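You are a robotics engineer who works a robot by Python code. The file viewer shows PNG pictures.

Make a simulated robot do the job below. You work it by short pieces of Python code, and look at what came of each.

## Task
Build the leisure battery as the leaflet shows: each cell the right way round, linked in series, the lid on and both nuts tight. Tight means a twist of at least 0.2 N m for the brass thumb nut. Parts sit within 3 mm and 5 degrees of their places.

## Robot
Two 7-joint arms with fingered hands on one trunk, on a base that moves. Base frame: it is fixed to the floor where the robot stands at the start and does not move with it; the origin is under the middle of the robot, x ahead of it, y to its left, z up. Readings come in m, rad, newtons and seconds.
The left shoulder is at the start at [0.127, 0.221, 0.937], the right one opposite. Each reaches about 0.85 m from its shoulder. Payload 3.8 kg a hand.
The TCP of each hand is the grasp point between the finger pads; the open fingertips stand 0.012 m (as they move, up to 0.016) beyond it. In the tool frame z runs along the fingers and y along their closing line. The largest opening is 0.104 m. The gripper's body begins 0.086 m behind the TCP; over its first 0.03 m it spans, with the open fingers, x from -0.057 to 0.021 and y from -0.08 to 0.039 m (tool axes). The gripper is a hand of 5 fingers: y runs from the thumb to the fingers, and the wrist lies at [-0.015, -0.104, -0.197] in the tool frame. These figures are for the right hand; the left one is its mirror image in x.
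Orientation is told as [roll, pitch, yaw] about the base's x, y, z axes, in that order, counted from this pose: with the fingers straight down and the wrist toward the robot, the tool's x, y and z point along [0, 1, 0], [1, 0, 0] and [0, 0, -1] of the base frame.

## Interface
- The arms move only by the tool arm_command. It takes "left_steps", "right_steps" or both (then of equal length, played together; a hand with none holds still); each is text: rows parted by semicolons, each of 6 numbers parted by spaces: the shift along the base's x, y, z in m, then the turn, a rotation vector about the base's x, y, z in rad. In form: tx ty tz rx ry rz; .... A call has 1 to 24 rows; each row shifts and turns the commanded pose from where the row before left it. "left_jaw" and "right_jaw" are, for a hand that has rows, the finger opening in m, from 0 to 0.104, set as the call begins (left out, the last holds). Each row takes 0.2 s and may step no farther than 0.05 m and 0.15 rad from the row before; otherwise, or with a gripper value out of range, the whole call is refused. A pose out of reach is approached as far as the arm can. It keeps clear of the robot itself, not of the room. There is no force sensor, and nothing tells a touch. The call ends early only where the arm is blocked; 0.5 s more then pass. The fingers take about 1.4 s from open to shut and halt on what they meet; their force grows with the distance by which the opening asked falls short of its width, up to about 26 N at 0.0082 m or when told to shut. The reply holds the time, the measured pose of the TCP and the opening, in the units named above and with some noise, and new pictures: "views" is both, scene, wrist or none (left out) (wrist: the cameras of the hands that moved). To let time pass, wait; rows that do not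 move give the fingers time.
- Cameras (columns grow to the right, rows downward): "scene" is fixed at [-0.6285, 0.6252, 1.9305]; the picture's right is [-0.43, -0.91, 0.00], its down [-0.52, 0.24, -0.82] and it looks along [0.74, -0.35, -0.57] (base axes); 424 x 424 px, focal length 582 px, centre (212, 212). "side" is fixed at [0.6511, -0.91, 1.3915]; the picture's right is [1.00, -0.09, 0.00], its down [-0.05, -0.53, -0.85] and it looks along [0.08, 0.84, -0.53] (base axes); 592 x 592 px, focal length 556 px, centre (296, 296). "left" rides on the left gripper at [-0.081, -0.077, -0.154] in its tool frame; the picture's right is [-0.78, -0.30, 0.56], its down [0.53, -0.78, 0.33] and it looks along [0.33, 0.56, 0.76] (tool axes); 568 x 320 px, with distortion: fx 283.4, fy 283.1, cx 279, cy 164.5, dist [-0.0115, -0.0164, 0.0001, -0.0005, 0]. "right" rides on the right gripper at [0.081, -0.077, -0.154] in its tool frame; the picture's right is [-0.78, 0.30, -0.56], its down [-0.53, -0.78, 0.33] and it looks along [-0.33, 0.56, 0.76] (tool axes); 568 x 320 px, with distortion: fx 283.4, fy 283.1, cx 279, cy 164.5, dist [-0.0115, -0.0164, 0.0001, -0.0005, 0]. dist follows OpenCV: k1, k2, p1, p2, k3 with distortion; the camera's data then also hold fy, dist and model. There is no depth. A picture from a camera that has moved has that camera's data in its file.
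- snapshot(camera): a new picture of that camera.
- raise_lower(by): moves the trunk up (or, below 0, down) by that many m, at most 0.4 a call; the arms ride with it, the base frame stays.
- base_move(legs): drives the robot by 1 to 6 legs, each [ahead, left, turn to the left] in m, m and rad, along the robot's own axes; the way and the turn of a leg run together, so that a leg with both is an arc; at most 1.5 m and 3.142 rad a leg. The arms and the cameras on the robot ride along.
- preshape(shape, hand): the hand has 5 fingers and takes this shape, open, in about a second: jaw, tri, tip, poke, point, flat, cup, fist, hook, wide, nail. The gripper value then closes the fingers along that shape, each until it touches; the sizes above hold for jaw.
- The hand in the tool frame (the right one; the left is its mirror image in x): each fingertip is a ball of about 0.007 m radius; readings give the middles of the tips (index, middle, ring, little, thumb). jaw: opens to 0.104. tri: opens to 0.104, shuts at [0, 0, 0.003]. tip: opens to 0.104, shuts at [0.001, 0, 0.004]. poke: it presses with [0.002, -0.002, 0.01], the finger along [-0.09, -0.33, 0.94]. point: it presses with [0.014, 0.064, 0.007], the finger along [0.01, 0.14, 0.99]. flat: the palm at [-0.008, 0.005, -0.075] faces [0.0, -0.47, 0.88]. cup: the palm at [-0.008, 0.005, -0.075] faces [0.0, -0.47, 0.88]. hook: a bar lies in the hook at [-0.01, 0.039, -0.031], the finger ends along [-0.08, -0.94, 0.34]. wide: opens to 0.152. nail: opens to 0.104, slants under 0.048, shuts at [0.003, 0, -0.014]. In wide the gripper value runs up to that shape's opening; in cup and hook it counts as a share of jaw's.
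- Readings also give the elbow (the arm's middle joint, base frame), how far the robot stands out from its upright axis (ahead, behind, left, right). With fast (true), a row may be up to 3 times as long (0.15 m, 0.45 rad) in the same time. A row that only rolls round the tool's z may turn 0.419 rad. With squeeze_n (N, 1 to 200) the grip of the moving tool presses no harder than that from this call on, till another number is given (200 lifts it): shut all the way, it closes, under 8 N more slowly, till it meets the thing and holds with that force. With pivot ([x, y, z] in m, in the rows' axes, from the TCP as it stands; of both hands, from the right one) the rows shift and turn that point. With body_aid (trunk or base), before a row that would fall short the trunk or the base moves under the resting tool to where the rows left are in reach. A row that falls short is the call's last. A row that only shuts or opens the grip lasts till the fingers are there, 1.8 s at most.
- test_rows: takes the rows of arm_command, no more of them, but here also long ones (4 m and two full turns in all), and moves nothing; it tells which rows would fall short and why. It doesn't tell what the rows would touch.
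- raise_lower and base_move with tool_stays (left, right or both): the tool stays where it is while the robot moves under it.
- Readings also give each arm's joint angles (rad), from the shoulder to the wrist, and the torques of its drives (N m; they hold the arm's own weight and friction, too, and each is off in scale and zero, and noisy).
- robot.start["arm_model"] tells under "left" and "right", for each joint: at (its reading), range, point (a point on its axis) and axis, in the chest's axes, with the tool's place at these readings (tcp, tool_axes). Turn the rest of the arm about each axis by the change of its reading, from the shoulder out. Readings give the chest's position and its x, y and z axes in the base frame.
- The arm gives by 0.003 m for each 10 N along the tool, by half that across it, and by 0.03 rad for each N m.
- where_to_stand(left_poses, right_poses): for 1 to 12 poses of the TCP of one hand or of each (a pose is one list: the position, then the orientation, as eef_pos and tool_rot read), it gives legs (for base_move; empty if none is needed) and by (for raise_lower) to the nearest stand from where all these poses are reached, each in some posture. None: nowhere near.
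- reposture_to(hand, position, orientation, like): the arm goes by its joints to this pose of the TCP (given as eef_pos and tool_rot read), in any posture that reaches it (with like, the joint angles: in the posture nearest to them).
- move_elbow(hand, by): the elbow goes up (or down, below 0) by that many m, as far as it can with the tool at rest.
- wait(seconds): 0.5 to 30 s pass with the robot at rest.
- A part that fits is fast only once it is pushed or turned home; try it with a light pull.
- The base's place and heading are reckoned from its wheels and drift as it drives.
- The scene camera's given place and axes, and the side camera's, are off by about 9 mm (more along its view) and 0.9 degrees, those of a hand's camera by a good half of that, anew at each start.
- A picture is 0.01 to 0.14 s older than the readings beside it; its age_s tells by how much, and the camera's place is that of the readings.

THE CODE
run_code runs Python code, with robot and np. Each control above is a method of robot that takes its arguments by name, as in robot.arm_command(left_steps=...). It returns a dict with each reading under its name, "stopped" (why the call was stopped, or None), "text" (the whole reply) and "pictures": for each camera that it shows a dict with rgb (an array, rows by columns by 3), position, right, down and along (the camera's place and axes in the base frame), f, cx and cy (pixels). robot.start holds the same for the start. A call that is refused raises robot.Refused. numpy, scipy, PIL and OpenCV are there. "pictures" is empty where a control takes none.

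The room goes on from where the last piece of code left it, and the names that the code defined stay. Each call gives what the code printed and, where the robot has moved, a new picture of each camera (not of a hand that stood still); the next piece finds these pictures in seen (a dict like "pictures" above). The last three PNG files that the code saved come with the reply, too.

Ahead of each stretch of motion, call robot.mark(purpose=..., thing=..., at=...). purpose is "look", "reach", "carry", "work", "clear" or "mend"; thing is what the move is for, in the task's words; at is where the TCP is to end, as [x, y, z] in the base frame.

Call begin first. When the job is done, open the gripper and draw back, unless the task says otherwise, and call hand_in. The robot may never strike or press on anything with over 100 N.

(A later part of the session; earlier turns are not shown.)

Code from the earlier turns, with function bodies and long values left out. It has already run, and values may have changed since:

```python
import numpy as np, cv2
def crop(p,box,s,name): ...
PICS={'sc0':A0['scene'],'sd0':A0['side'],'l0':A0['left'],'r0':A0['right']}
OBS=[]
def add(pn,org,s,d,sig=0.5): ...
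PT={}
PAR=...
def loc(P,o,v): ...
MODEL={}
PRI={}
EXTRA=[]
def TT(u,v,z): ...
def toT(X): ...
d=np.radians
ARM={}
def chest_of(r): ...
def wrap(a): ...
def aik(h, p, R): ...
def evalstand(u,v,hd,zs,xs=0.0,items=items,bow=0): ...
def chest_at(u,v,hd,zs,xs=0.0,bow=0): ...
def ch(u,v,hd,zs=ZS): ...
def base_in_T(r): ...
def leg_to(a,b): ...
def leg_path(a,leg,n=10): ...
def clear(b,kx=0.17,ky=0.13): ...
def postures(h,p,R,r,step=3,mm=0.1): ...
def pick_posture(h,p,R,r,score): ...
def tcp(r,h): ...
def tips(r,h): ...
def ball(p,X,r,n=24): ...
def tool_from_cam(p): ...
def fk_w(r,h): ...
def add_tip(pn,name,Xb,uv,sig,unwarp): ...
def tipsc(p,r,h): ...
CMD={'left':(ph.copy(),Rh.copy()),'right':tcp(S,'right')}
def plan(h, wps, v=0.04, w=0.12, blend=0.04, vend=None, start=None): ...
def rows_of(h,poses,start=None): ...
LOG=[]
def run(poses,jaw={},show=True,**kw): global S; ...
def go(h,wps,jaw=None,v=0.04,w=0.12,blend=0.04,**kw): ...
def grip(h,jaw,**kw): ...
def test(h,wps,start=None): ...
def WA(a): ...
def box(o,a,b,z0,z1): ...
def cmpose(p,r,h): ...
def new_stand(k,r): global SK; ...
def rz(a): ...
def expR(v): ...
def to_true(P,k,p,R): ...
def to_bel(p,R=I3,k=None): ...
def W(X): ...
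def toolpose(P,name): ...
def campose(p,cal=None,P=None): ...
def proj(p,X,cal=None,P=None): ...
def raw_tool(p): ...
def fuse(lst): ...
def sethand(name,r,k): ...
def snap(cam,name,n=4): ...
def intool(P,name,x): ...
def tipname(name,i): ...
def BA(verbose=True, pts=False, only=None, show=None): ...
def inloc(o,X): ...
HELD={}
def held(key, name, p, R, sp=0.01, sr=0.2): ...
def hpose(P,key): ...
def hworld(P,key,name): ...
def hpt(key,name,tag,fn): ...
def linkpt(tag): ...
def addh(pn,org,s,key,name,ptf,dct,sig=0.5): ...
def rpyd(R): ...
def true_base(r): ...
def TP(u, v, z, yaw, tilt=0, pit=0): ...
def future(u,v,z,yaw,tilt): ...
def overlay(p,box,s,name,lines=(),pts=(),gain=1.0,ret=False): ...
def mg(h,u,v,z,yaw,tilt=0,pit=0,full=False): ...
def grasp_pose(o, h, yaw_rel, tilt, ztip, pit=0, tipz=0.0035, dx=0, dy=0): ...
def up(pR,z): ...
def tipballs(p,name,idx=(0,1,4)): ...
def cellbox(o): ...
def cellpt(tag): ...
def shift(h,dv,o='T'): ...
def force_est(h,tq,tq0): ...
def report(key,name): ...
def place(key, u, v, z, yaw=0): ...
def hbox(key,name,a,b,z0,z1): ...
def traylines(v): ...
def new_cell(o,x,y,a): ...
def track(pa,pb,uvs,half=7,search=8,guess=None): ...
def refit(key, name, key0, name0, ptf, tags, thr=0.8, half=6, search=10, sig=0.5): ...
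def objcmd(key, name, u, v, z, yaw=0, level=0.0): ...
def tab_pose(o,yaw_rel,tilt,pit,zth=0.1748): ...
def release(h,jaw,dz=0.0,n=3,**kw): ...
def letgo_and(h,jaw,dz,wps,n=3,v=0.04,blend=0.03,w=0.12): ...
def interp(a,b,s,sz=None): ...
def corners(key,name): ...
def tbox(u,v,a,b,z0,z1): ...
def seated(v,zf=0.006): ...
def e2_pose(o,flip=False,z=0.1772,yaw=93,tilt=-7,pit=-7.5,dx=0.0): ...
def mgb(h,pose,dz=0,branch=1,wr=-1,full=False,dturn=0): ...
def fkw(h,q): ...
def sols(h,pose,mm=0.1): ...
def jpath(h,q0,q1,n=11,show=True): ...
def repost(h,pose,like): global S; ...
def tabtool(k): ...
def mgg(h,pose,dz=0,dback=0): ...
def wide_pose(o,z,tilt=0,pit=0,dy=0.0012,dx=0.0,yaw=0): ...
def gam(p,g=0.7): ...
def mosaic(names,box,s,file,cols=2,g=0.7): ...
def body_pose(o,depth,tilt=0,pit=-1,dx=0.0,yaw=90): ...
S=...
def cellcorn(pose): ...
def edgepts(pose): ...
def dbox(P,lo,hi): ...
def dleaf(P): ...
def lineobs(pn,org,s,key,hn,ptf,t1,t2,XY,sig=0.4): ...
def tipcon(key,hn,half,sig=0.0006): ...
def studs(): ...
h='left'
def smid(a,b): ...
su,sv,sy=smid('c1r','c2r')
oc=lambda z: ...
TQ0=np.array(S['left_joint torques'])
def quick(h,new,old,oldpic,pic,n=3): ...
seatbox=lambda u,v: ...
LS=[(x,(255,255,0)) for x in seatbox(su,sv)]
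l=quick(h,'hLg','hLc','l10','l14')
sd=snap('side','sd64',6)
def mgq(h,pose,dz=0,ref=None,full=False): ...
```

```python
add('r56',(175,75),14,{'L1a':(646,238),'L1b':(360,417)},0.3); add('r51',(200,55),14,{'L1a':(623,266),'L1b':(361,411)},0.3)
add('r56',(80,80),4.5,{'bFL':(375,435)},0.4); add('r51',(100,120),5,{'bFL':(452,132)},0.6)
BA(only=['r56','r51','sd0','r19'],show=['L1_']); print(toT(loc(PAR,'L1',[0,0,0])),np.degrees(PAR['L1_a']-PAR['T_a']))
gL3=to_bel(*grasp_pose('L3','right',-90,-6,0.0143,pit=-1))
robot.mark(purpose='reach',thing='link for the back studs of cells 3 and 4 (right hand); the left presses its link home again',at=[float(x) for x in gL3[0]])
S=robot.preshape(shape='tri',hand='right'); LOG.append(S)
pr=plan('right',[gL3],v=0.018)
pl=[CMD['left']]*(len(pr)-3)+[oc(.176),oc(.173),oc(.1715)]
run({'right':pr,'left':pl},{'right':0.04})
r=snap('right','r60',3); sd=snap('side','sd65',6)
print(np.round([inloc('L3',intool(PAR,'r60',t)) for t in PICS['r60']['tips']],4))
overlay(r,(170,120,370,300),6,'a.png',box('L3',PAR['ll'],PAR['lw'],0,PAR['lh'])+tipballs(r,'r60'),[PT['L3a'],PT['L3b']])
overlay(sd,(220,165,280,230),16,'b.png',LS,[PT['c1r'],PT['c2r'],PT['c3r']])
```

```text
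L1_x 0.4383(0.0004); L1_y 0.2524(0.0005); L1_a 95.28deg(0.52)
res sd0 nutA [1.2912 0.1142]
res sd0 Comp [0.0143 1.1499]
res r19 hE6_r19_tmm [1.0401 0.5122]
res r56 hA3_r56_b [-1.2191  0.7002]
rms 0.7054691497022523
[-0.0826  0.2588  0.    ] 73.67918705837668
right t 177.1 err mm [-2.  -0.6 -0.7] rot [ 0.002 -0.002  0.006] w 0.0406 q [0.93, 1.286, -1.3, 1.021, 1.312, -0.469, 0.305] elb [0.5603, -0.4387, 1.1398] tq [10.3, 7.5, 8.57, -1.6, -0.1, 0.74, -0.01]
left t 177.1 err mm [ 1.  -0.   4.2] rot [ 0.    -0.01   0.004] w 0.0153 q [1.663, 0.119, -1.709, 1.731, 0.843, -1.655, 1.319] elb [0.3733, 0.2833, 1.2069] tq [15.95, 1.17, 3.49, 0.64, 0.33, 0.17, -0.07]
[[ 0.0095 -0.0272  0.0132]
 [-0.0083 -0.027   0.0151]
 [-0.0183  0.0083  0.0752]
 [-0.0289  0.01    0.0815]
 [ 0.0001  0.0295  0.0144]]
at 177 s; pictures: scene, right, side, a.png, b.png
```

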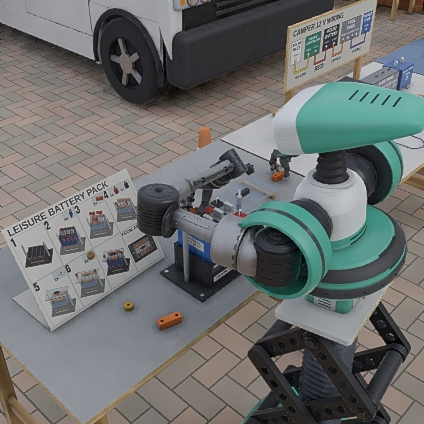

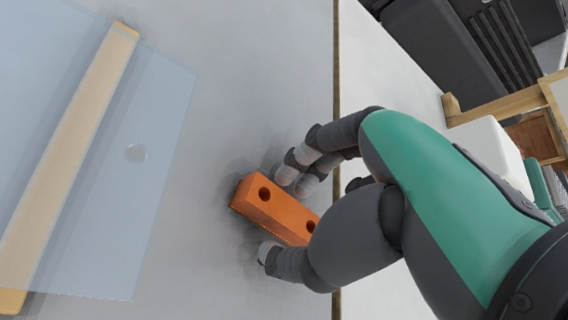

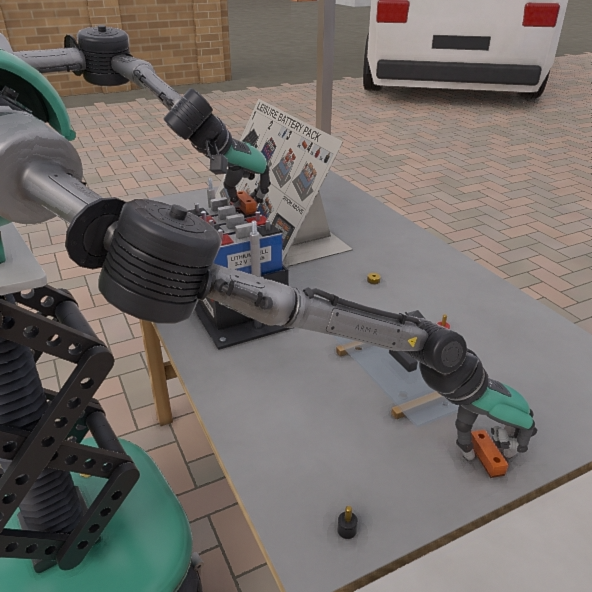

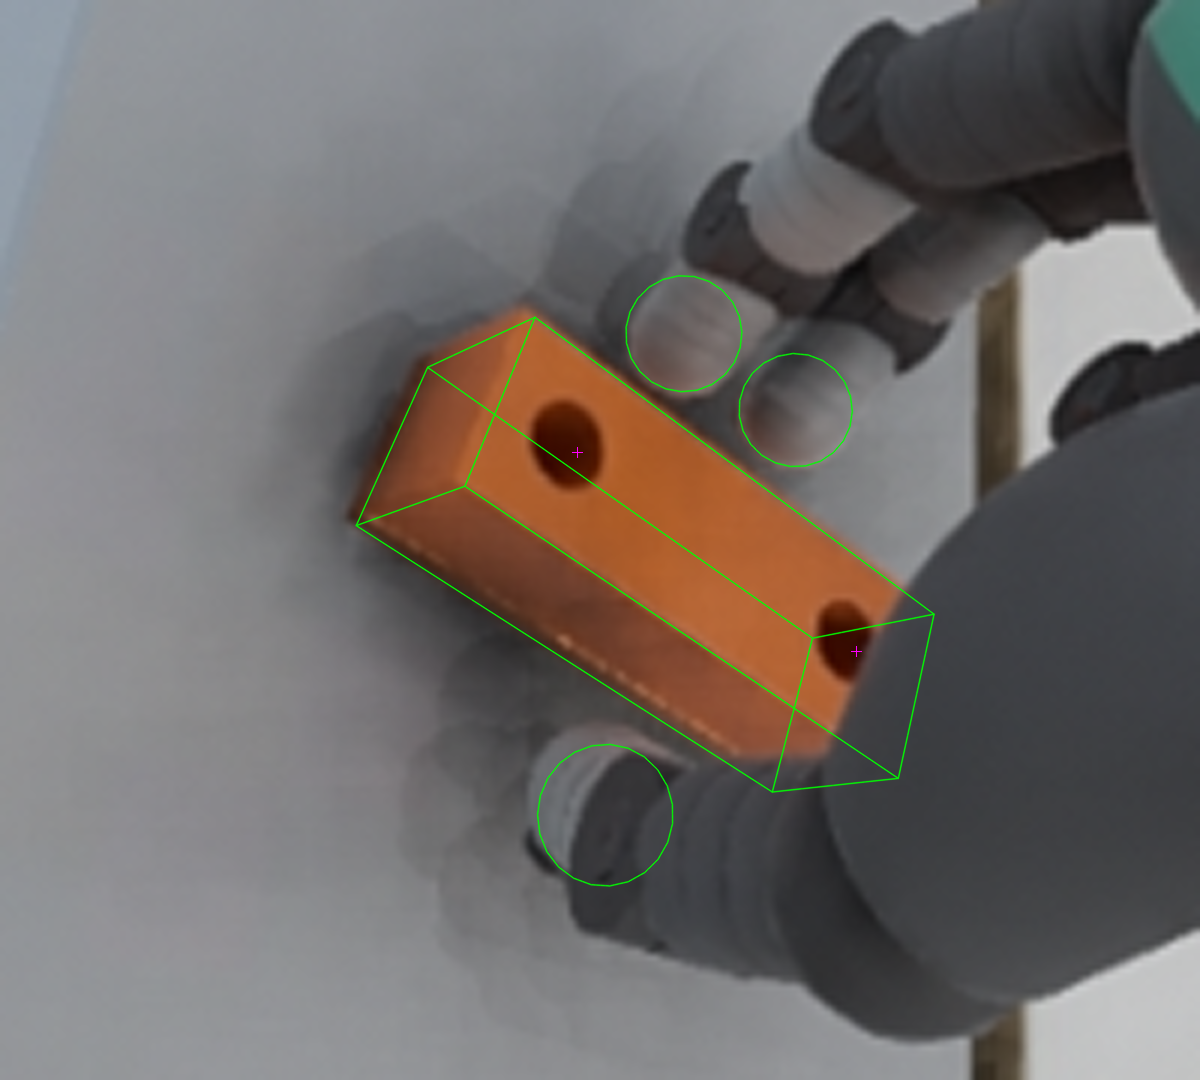

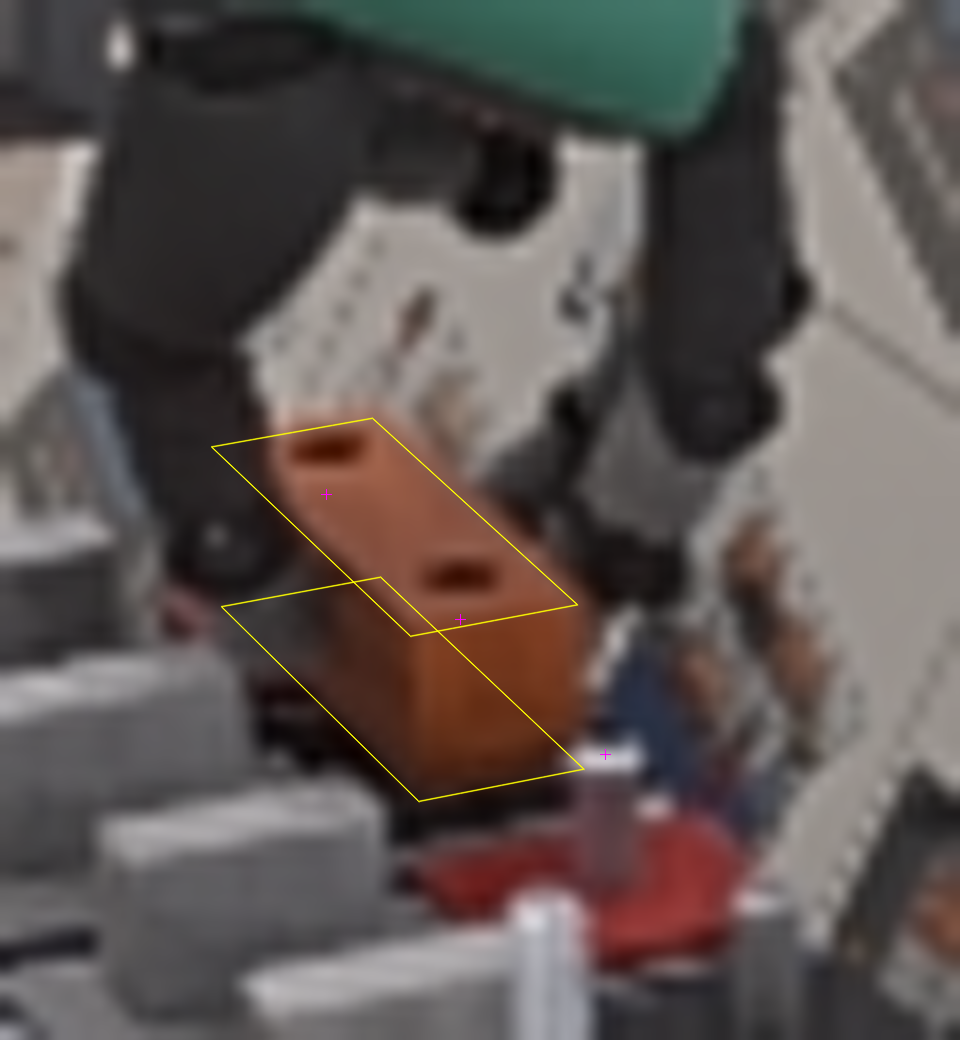

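```python
held('hM','r60',loc(PAR,'L3',[0.0008,0.001,0]),rz(PAR['L3_a']))
su2,sv2,sy2=smid('c3r','c4r'); print(su2,sv2,sy2)
hr=place('hM',su2,sv2,.23,sy2)
a=CMD['right']
w2=place('hM',.085,-.17,.25,88); w1=up(a,.06)
pr=[a]*5+plan('right',[w1,w2,hr],v=0.046,blend=0.035)
gL1=to_bel(*grasp_pose('L1','left',-90,6,0.0143,pit=2))
b=up(CMD['left'],.004)
wl=[up(b,.062),TP(.05,.17,.245,-4,14,6),TP(-.01,.25,.13,-12,9,6),up(gL1,.04)]
pl=[b]*3+plan('left',wl,v=0.04,blend=0.03,start=b)
print(len(pr),len(pl)); n=max(len(pr),len(pl)); pl+=[pl[-1]]*(n-len(pl)); pr+=[pr[-1]]*(n-len(pr))
t=robot.test_rows(right_steps='; '.join(rows_of('right',pr)),left_steps='; '.join(rows_of('left',pl)))['text']; print(t)
if 'every row' in t and n<=24:
    robot.mark(purpose='carry',thing='link for the back studs of cells 3 and 4 (right hand); the left lets go and goes on to the front link',at=[float(x) for x in hr[0]])
    run({'right':pr,'left':pl},{'right':0.0,'left':0.036},squeeze_n=16)
    r=snap('right','r61',4); l=snap('left','l15',3); sd=snap('side','sd66',6); sc=snap('scene','sc66',6)
    crop(r,(20,60,380,320),3.8,'a.png'); crop(sd,(190,150,320,280),9,'b.png'); crop(r,(215,155,335,265),10,'c.png')
```

```text
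0.04530272125891242 -0.042962112558165046 90.81811020122971
21 17
every row is in reach
left fingertips at the last pose, as now bent (base frame): [[0.451, 0.247, 0.832], [0.449, 0.265, 0.834], [0.433, 0.272, 0.906], [0.43, 0.283, 0.912], [0.42, 0.252, 0.835]]
right fingertips at the last pose, as now bent (base frame): [[0.689, 0.041, 1.024], [0.695, 0.024, 1.026], [0.666, 0.001, 1.085], [0.669, -0.009, 1.093], [0.64, 0.011, 1.025]]
right t 181.7 err mm [-0.5  1.6 -0.4] rot [-0.001 -0.     0.002] w 0.0161 q [1.337, 0.894, -1.183, 2.26, 0.817, -1.758, 1.269] elb [0.6252, -0.3289, 1.1556] tq [11.44, 1.02, 10.19, 0.03, -0.94, 0.28, -0.05]
left t 181.7 err mm [ 1.1 -1.6 -1.2] rot [ 0.004 -0.    -0.001] w 0.0366 q [1.325, 1.211, -1.859, 2.356, 0.424, -0.965, 1.066] elb [0.0951, 0.4214, 1.156] tq [12.58, 3.07, 4.48, 2.86, -0.49, 0.4, -0.09]
at 182 s; pictures: scene, right, left, side, a.png, b.png, c.png
```

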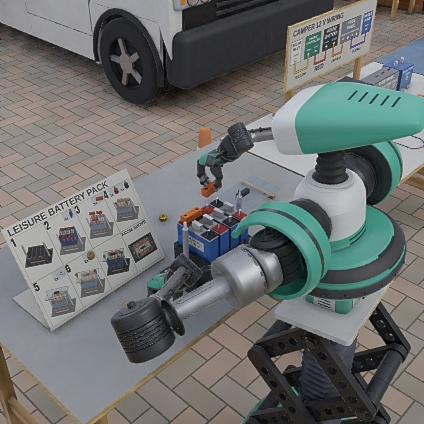

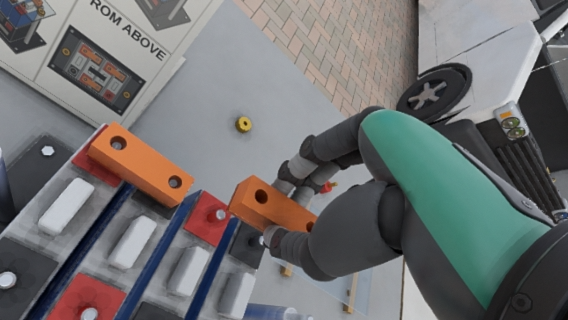

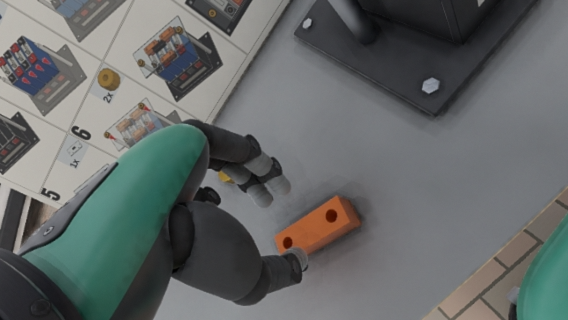

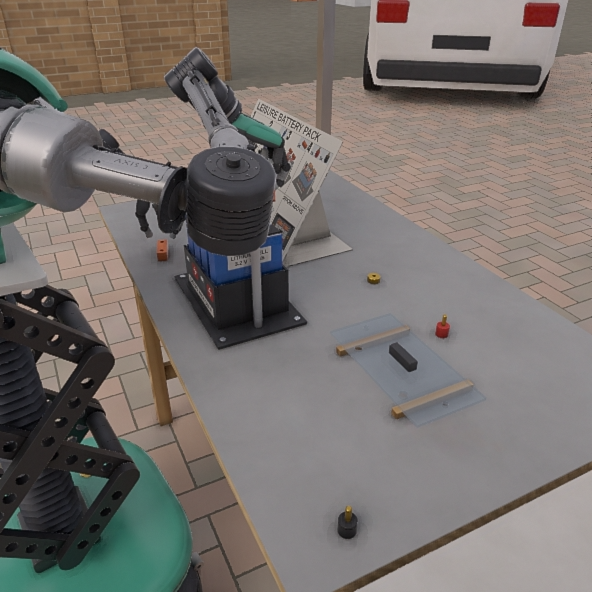

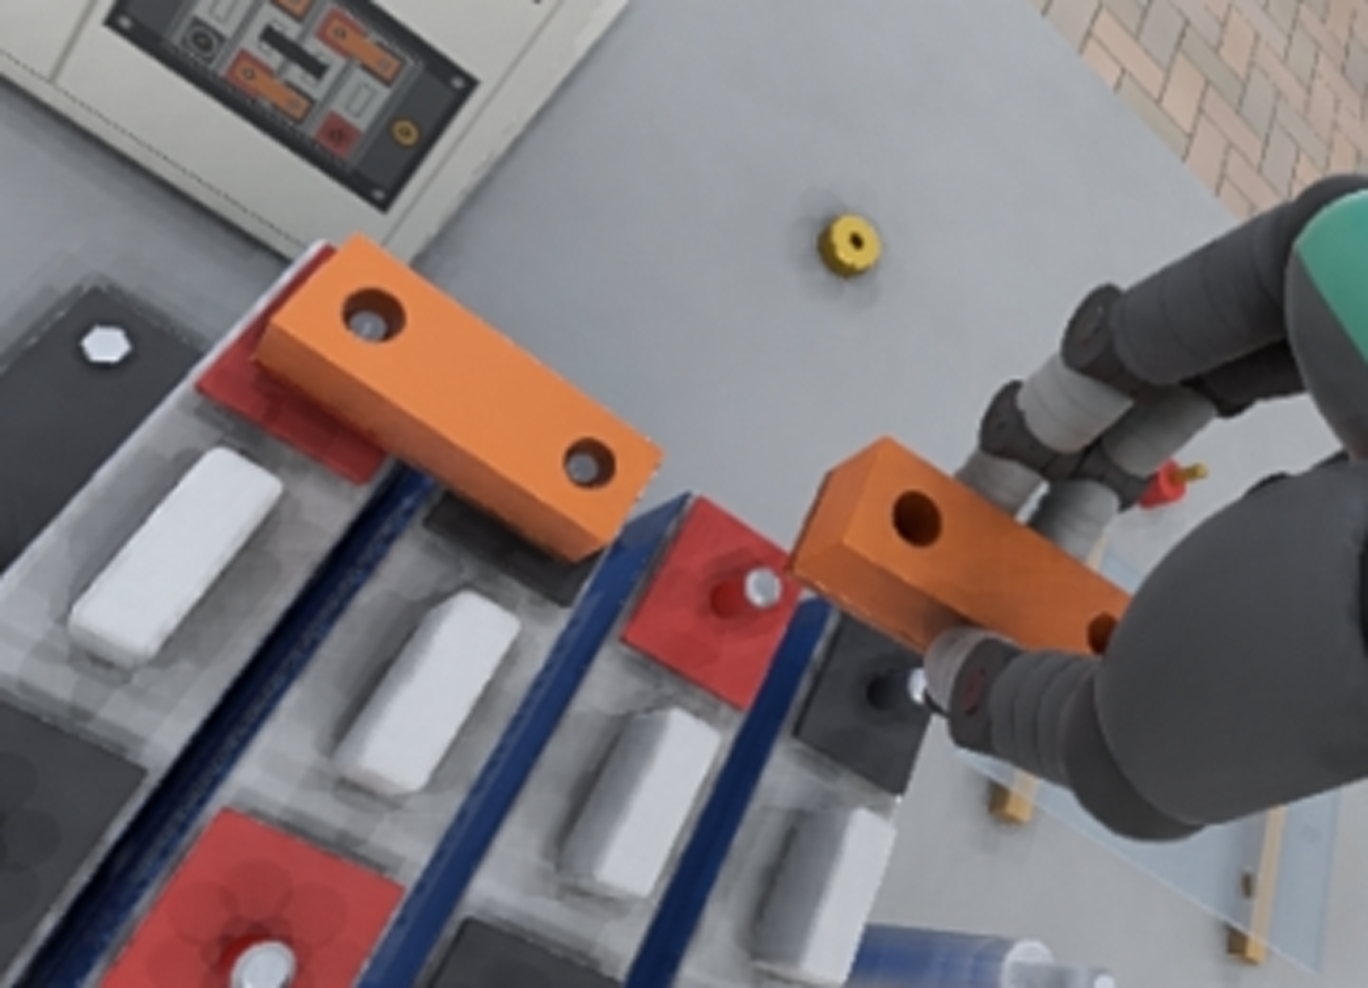

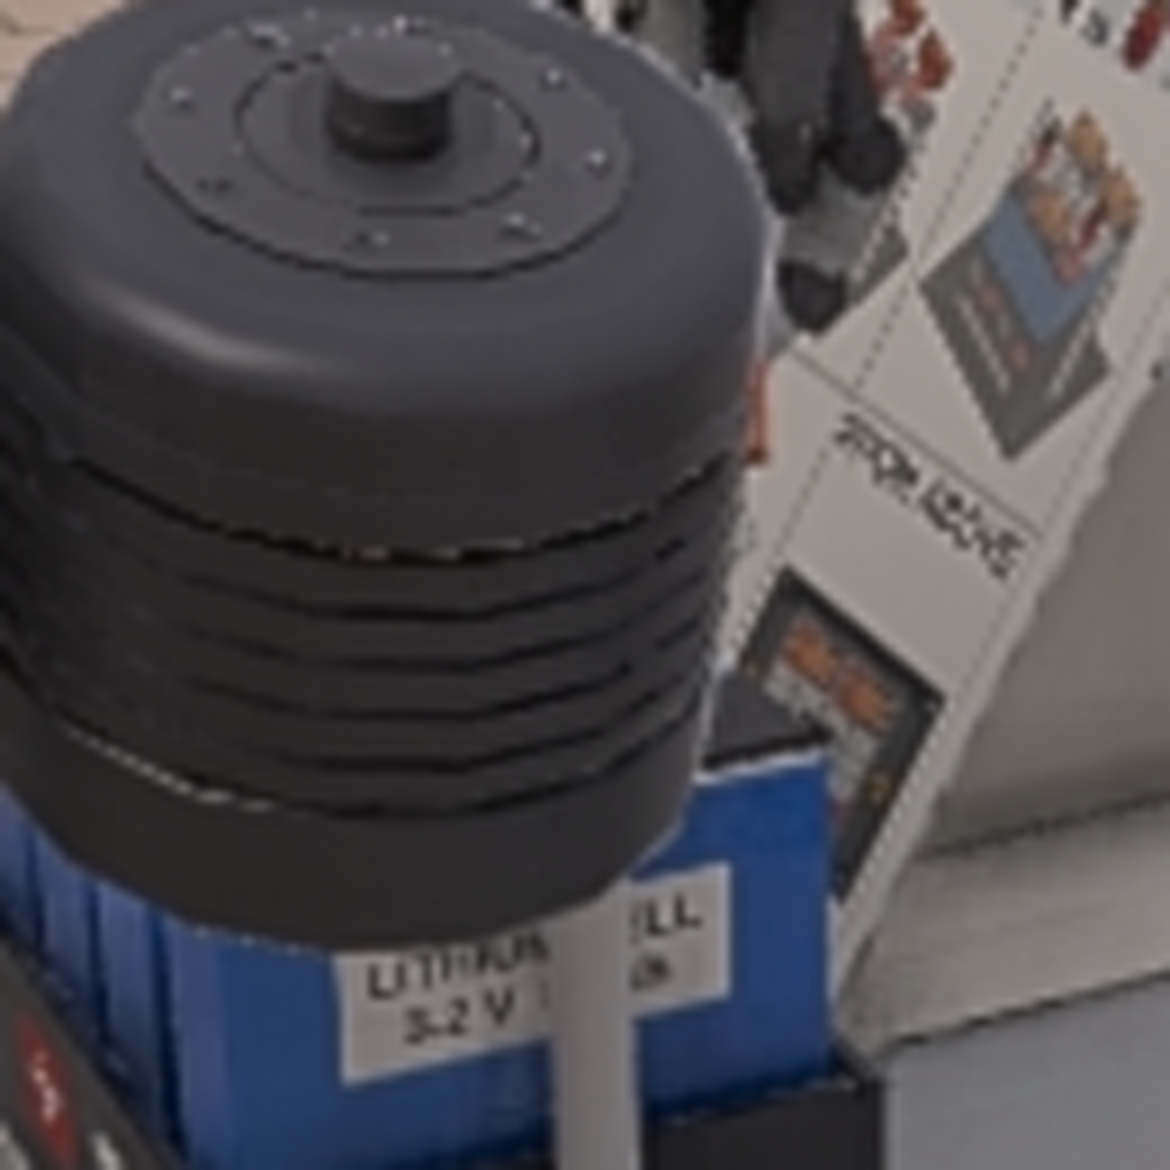

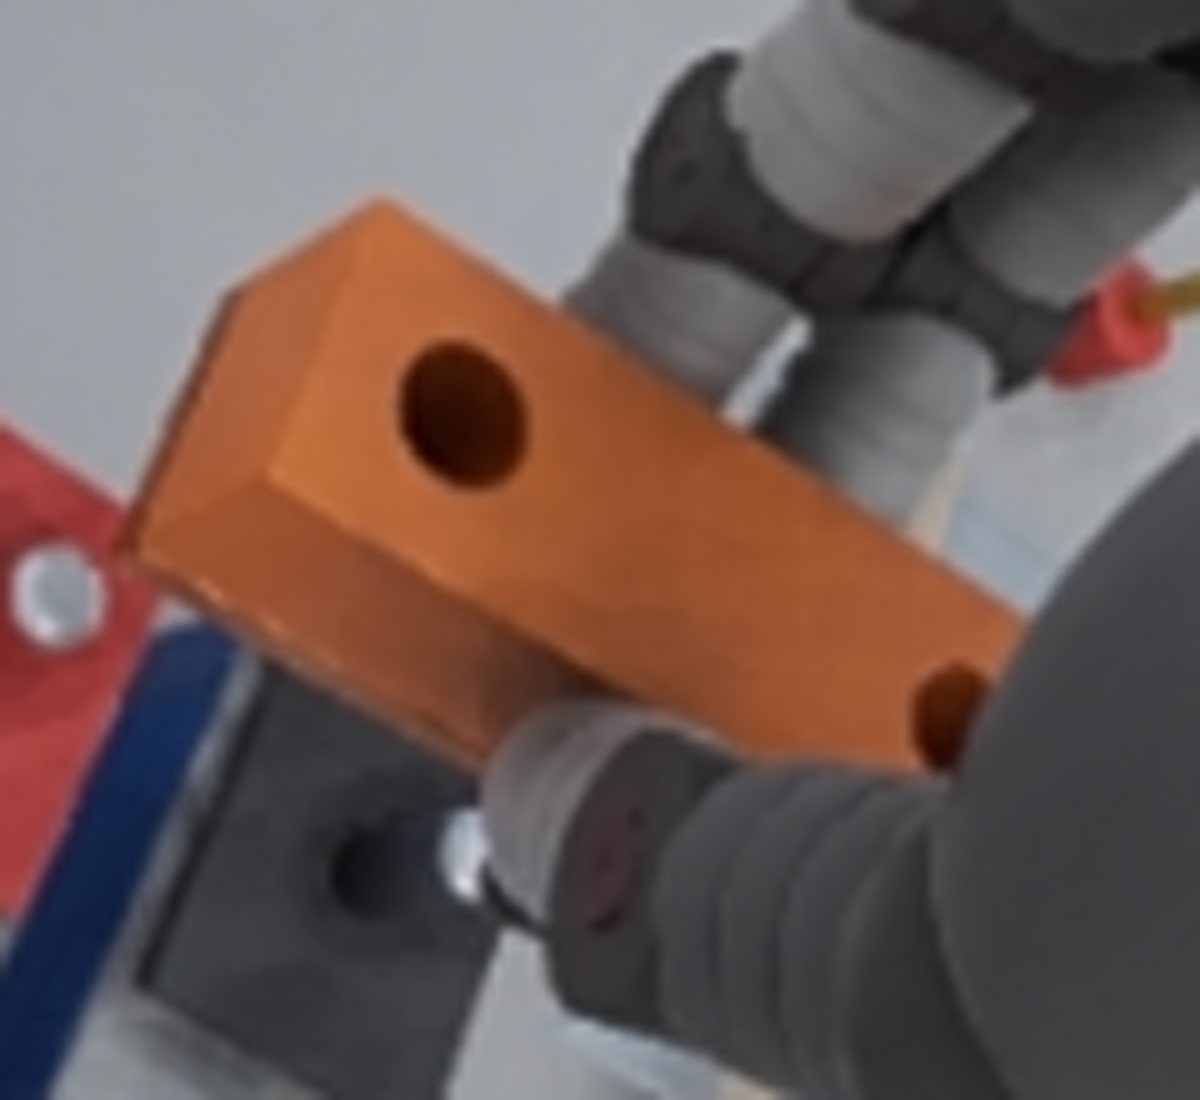

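```python
def new_link(o,u,v,a,z=0.1755):
    X=TT(u,v,0); PAR.update({o+'_x':X[0],o+'_y':X[1],o+'_a':PAR['T_a']+d(a),o+'_z':z}); PRI[o+'_z']=(z,.002)
    for t in['a','b']+[t+a+b for t in'to' for a in'pm' for b in'pm']: MODEL[o+t]=lambda P,o=o,f=linkpt(t): loc(P,o,f(P))+[0,0,P[o+'_z']]
new_link('P1',su,sv,90)
add('r61',(20,60),3.8,{'P1a':(374,315),'P1b':(590,462),'bBL':(105,345),'c2b':(263,966)},0.35)
add('r61',(20,60),3.8,{'P1tpm':(358,232),'P1tpp':(270,322),'P1tmm':(664,457),'P1opp':(253,357),'P1omp':(572,565),'c3Ppp':(698,494),'c3qpm':(740,710),'c4qpm':(897,797)},0.7)
add('r61',(215,155),10,{'c3r':(57,596)},0.25); add('r61',(215,155),10,{'c4r':(481,855)},0.45)
add('sd65',(220,165),16,{'P1a':(326,448),'P1b':(460,576)},0.3)
HELD['hM1']=hpose(PAR,'hM')
for i in range(6): PAR['hM1@%d'%i]=0.; PRI['hM1@%d'%i]=(0,.003 if i<3 else .05)
addh('r61',(215,155),10,'hM1','r61',linkpt,{'tpm':(386,195),'tpp':(266,474),'opp':(120,556),'opm':(228,289),'b':(963,718)},0.45); addh('r61',(215,155),10,'hM1','r61',linkpt,{'a':(463,415)},0.25)
EXTRA[:]=[]
lineobs('r61',(215,155),10,'hM1','r61',linkpt,'tpm','tmm',(1025,620)); lineobs('r61',(215,155),10,'hM1','r61',linkpt,'tpp','tmp',(600,668),.6); lineobs('r61',(215,155),10,'hM1','r61',linkpt,'opp','omp',(480,775))
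tipcon('hM1','r61',0,0.0008)
BA(only=['r61','l9','sd59','sd65'],show=['hM1@','c3_','c4_','c2_','P1_']); report('hM1','r61'); studs(); print(toT(loc(PAR,'P1',[0,0,0])))
overlay(r,(190,155,335,275),8,'a.png',hbox('hM1','r61',PAR['ll'],PAR['lw'],0,PAR['lh'])+tipballs(r,'r61'),[PT['c3r'],PT['c4r']])
overlay(sc,(170,165,250,245),13,'b.png',hbox('hM1','r61',PAR['ll'],PAR['lw'],0,PAR['lh']),[PT[c+s] for c in('c1','c2','c3','c4') for s in 'rb']+[PT['pL'],PT['pR']],gain=1.2)
```

```text
c2_x 0.6022(0.0002); c2_y 0.0635(0.0003); c2_a 21.98deg(0.28); c3_x 0.6178(0.0002); c3_y 0.0227(0.0003); c3_a 21.34deg(0.18); c4_x 0.6349(0.0002); c4_y -0.0185(0.0005); c4_a 21.39deg(0.55); P1_x 0.6359(0.0002); P1_y 0.1000(0.0003); P1_a 110.36deg(0.33); P1_z 0.1766(0.0004); hM1@0 0.0000(0.0006); hM1@1 0.0002(0.0005); hM1@2 -0.0010(0.0008); hM1@3 0.0147(0.0116); hM1@4 0.0463(0.0117); hM1@5 0.0229(0.0082)
res r61 hM1_r61_opp [-1.2679 -0.1852]
res r61 hM1_r61_b [-0.4162  0.9839]
rms 0.898779312144065
obj in T [ 0.0455 -0.041   0.2294] rpy in T [ 0.8421  2.7403 92.2915]
tips in obj
 [[ 0.0076 -0.0157  0.0141]
 [-0.0107 -0.0149  0.0159]
 [ 0.0009  0.0175  0.0143]]
c1 front [-0.0453  0.0684  0.1918] back [0.0449 0.0664 0.1918]
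c2 front [-0.0449  0.0225  0.1918] back [0.0453 0.0231 0.1918]
c3 front [-0.0453 -0.0206  0.1918] back [ 0.0448 -0.021   0.1918]
c4 front [-0.0446 -0.0653  0.1918] back [ 0.0456 -0.0656  0.1918]
[0.045  0.0444 0.    ]
at 182 s; pictures: a.png, b.png
```

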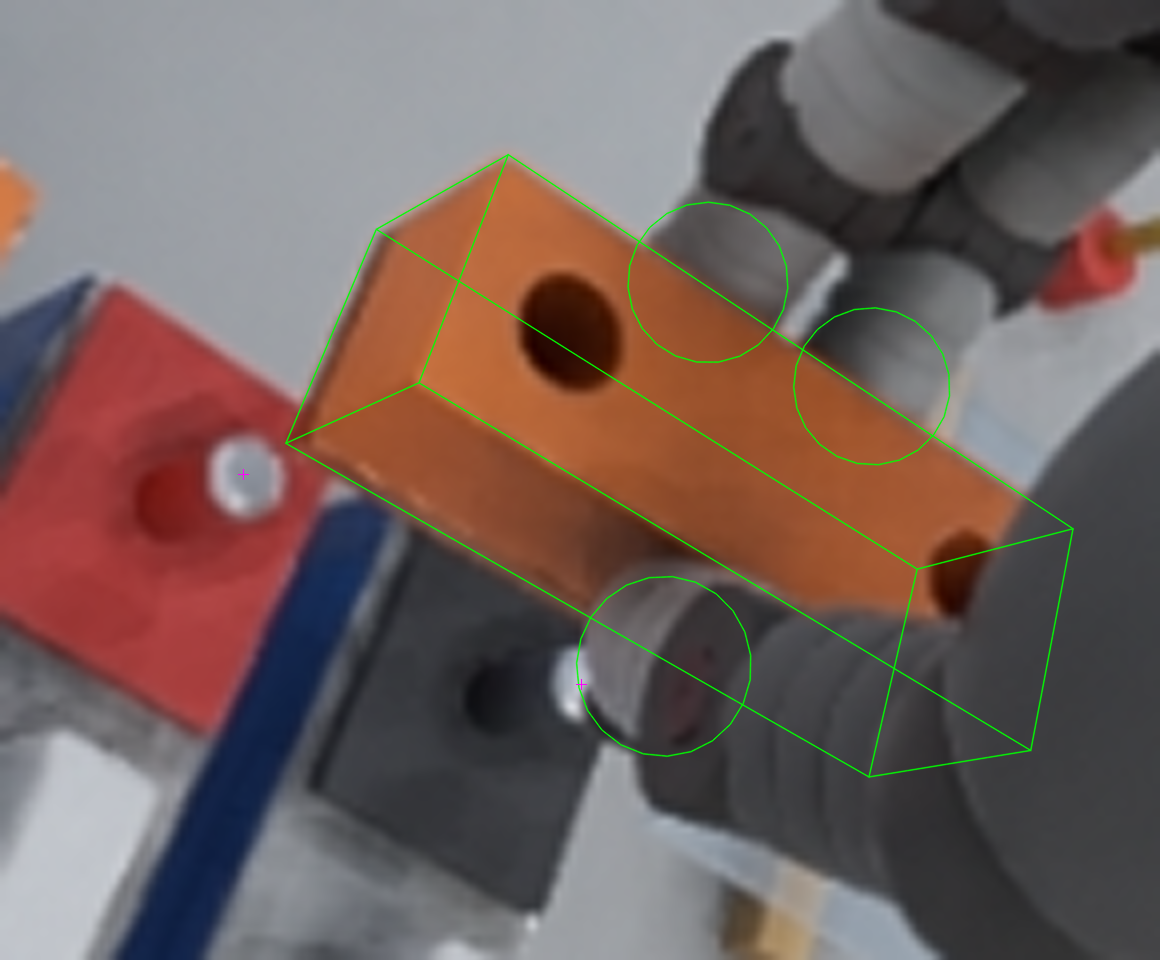

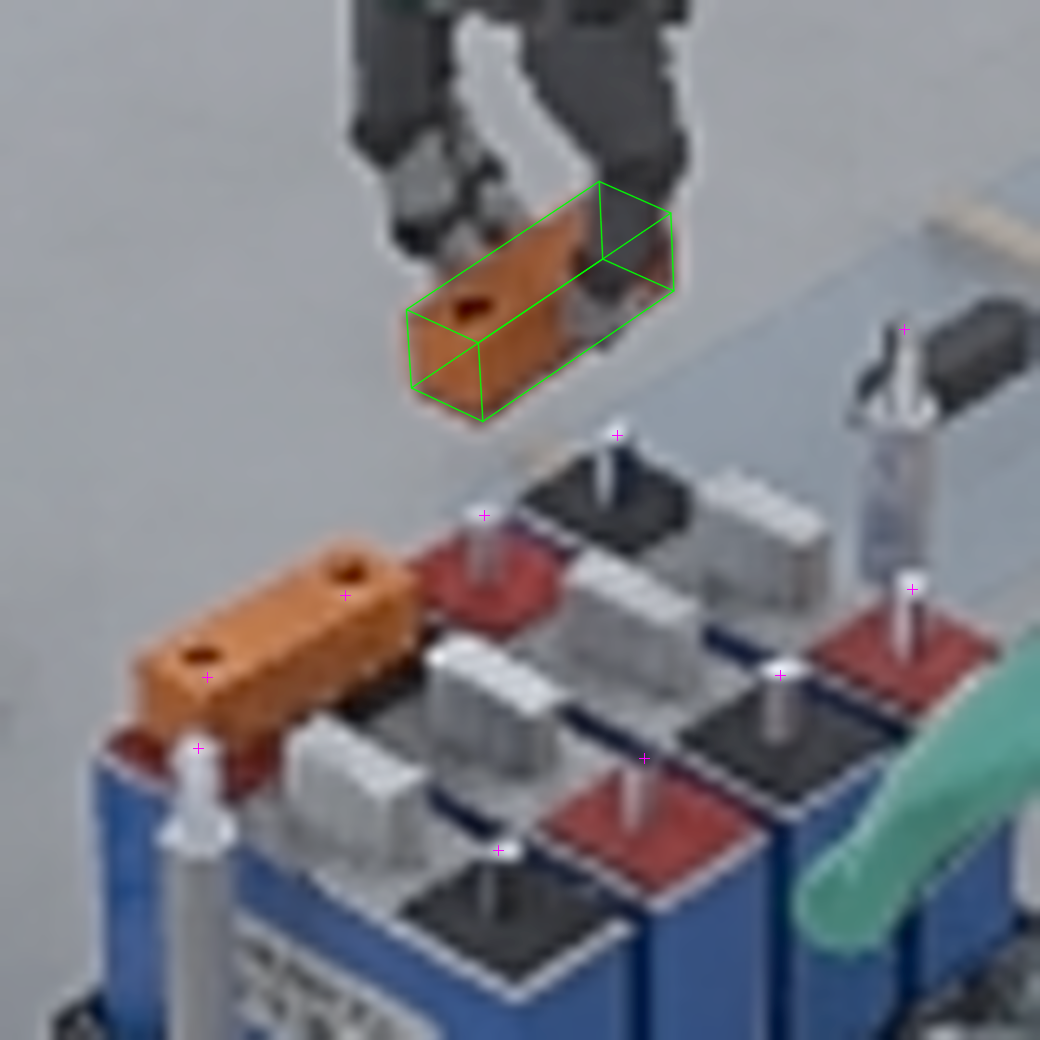

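```python
crop(PICS['l15'],(265,180,375,270),11,'a.png'); crop(PICS['r60'],(215,155,335,265),10,'b.png')
im=gam(PICS['r61'],0.6); crop(im,(218,165,278,225),18,'c.png')
```

```text
at 182 s; pictures: a.png, b.png, c.png
```

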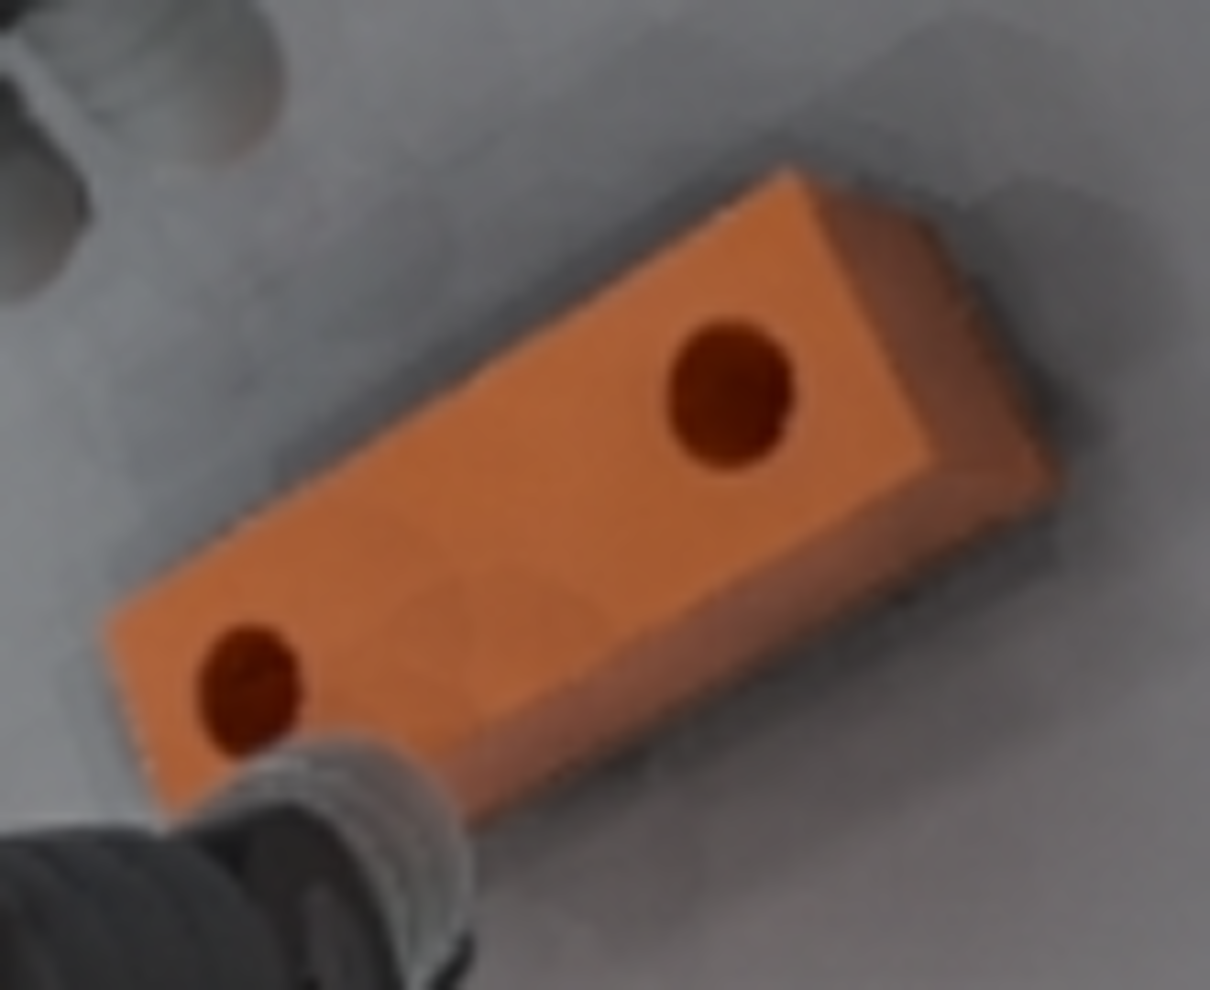

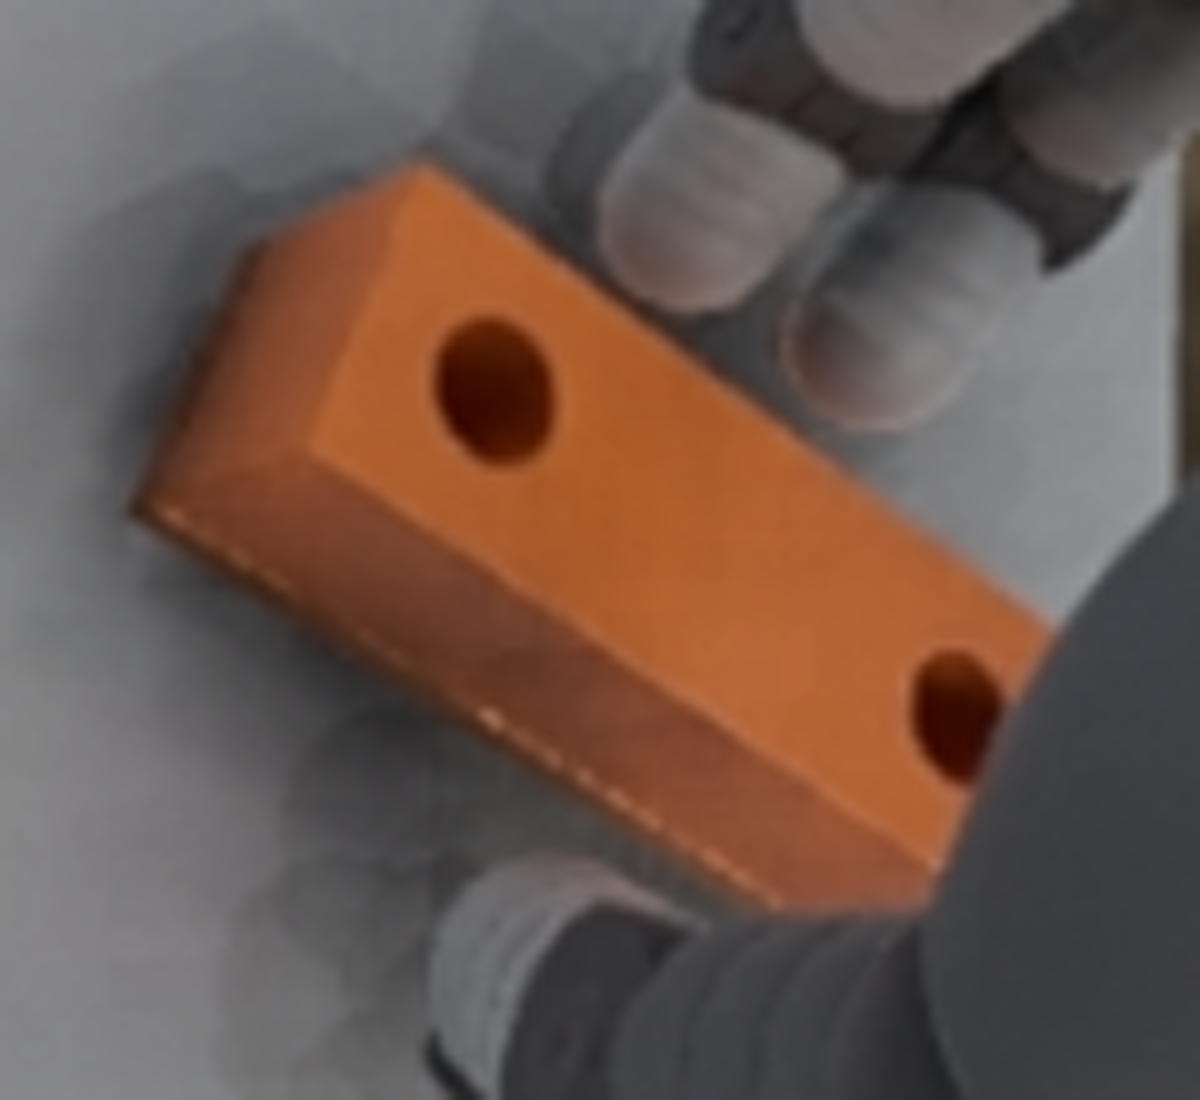

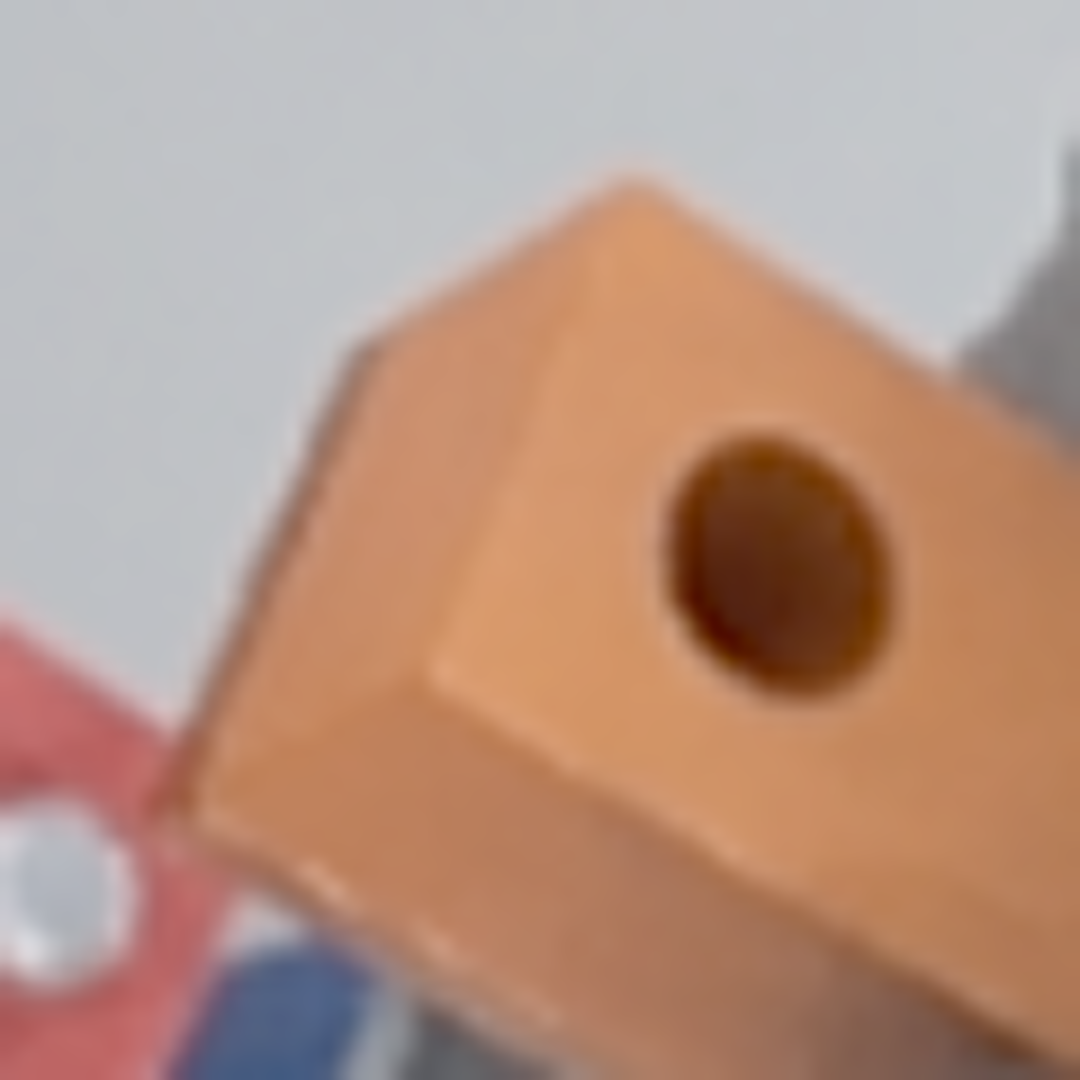

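```python
add('l15',(265,180),11,{'L1b':(730,394),'L1a':(250,690)},0.25); add('l15',(265,180),11,{'L1tmm':(792,162),'L1tmp':(935,463),'L1tpm':(101,628),'L1omm':(930,212),'L1omp':(1063,490)},0.45)
add('r60',(215,155),10,{'L3a':(495,391),'L3b':(958,717)},0.25); add('r60',(215,155),10,{'L3tpm':(423,157),'L3tpp':(308,451),'L3opp':(127,514),'L3opm':(250,245)},0.45)
add('l15',(0,0),1,{'bFL':(431,86),'bBL':(307.5,23.5)},0.7)
OBS[:]=[o for o in OBS if o[1] not in('hM1_r61_opp','hM1_r61_b')]
addh('r61',(218,165),18,'hM1','r61',linkpt,{'opp':(140,822)},0.45); addh('r61',(215,155),10,'hM1','r61',linkpt,{'b':(960,724)},0.45)
BA(only=['r61','l9','sd59','sd65','l15','r60','r45','r38','r56','r51'],show=['hM1@','c3_','c4_','c2_','P1_','L1_','L3_','ll','lw','lh','ls']); report('hM1','r61'); studs()
```

```text
ll 0.0326(0.0001); lw 0.0108(0.0001); lh 0.0210(0.0001); ls 0.0219(0.0001); L1_x 0.4382(0.0003); L1_y 0.2525(0.0004); L1_a 95.23deg(0.23); L3_x 0.9641(0.0005); L3_y -0.3980(0.0005); L3_a 96.87deg(0.21); c2_x 0.6022(0.0002); c2_y 0.0635(0.0003); c2_a 21.97deg(0.28); c3_x 0.6178(0.0002); c3_y 0.0227(0.0003); c3_a 21.34deg(0.18); c4_x 0.6349(0.0002); c4_y -0.0184(0.0005); c4_a 21.26deg(0.55); P1_x 0.6359(0.0003); P1_y 0.1000(0.0003); P1_a 110.24deg(0.33); P1_z 0.1768(0.0004); hM1@0 -0.0005(0.0005); hM1@1 0.0004(0.0005); hM1@2 -0.0010(0.0008); hM1@3 0.0258(0.0108); hM1@4 0.0668(0.0100); hM1@5 0.0074(0.0072)
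res r56 hA3_r56_b [-1.2191  0.7002]
rms 0.7663004614933275
obj in T [ 0.0453 -0.0416  0.2294] rpy in T [ 1.4655  3.9137 91.4267]
tips in obj
 [[ 0.0081 -0.0156  0.0145]
 [-0.0103 -0.0151  0.016 ]
 [ 0.0009  0.0174  0.0142]]
c1 front [-0.0453  0.0684  0.1918] back [0.0449 0.0664 0.1918]
c2 front [-0.0449  0.0225  0.1918] back [0.0453 0.0231 0.1918]
c3 front [-0.0453 -0.0206  0.1918] back [ 0.0448 -0.021   0.1918]
c4 front [-0.0446 -0.0651  0.1918] back [ 0.0456 -0.0656  0.1918]
at 182 s; pictures: none, as the robot has not moved
```

```python
EXTRA[:]=[]
h='right'
su2,sv2,sy2=smid('c3r','c4r'); print(su2,sv2,sy2)
tg=objcmd('hM1','r61',su2,sv2,0.1965,yaw=sy2,level=0.85)
go(h,[tg],v=0.014)
r=quick(h,'hM2','hM1','r61','r62',4); report('hM2','r62')
for i in range(6): PRI['hM2@%d'%i]=(0,.0004 if i<3 else .005)
REF=[PT[c+s] for c in('c1','c2','c3','c4') for s in 'rb']+[PT['pL'],PT['pR'],PT['P1a'],PT['P1b'],PT['bBL']]
overlay(r,(40,80,340,320),4.5,'a.png',hbox('hM2','r62',PAR['ll'],PAR['lw'],0,PAR['lh']),REF)
```

```text
0.045207932857543744 -0.04331706466652721 90.95588354902945
right t 182.9 err mm [ 1.7  0.9 -0.3] rot [-0.004 -0.001  0.   ] w 0.0161 q [1.246, 0.956, -1.21, 2.293, 0.723, -1.648, 1.319] elb [0.6139, -0.3521, 1.1404] tq [11.64, 0.6, 9.31, 0.53, -1.06, 0.27, -0.03]
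obj in T [ 0.0458 -0.0449  0.196 ] rpy in T [ 0.2741  0.7818 90.8122]
tips in obj
 [[ 0.0081 -0.0156  0.0145]
 [-0.0103 -0.0151  0.016 ]
 [ 0.0009  0.0174  0.0142]]
at 183 s; pictures: scene, right, side, a.png
```

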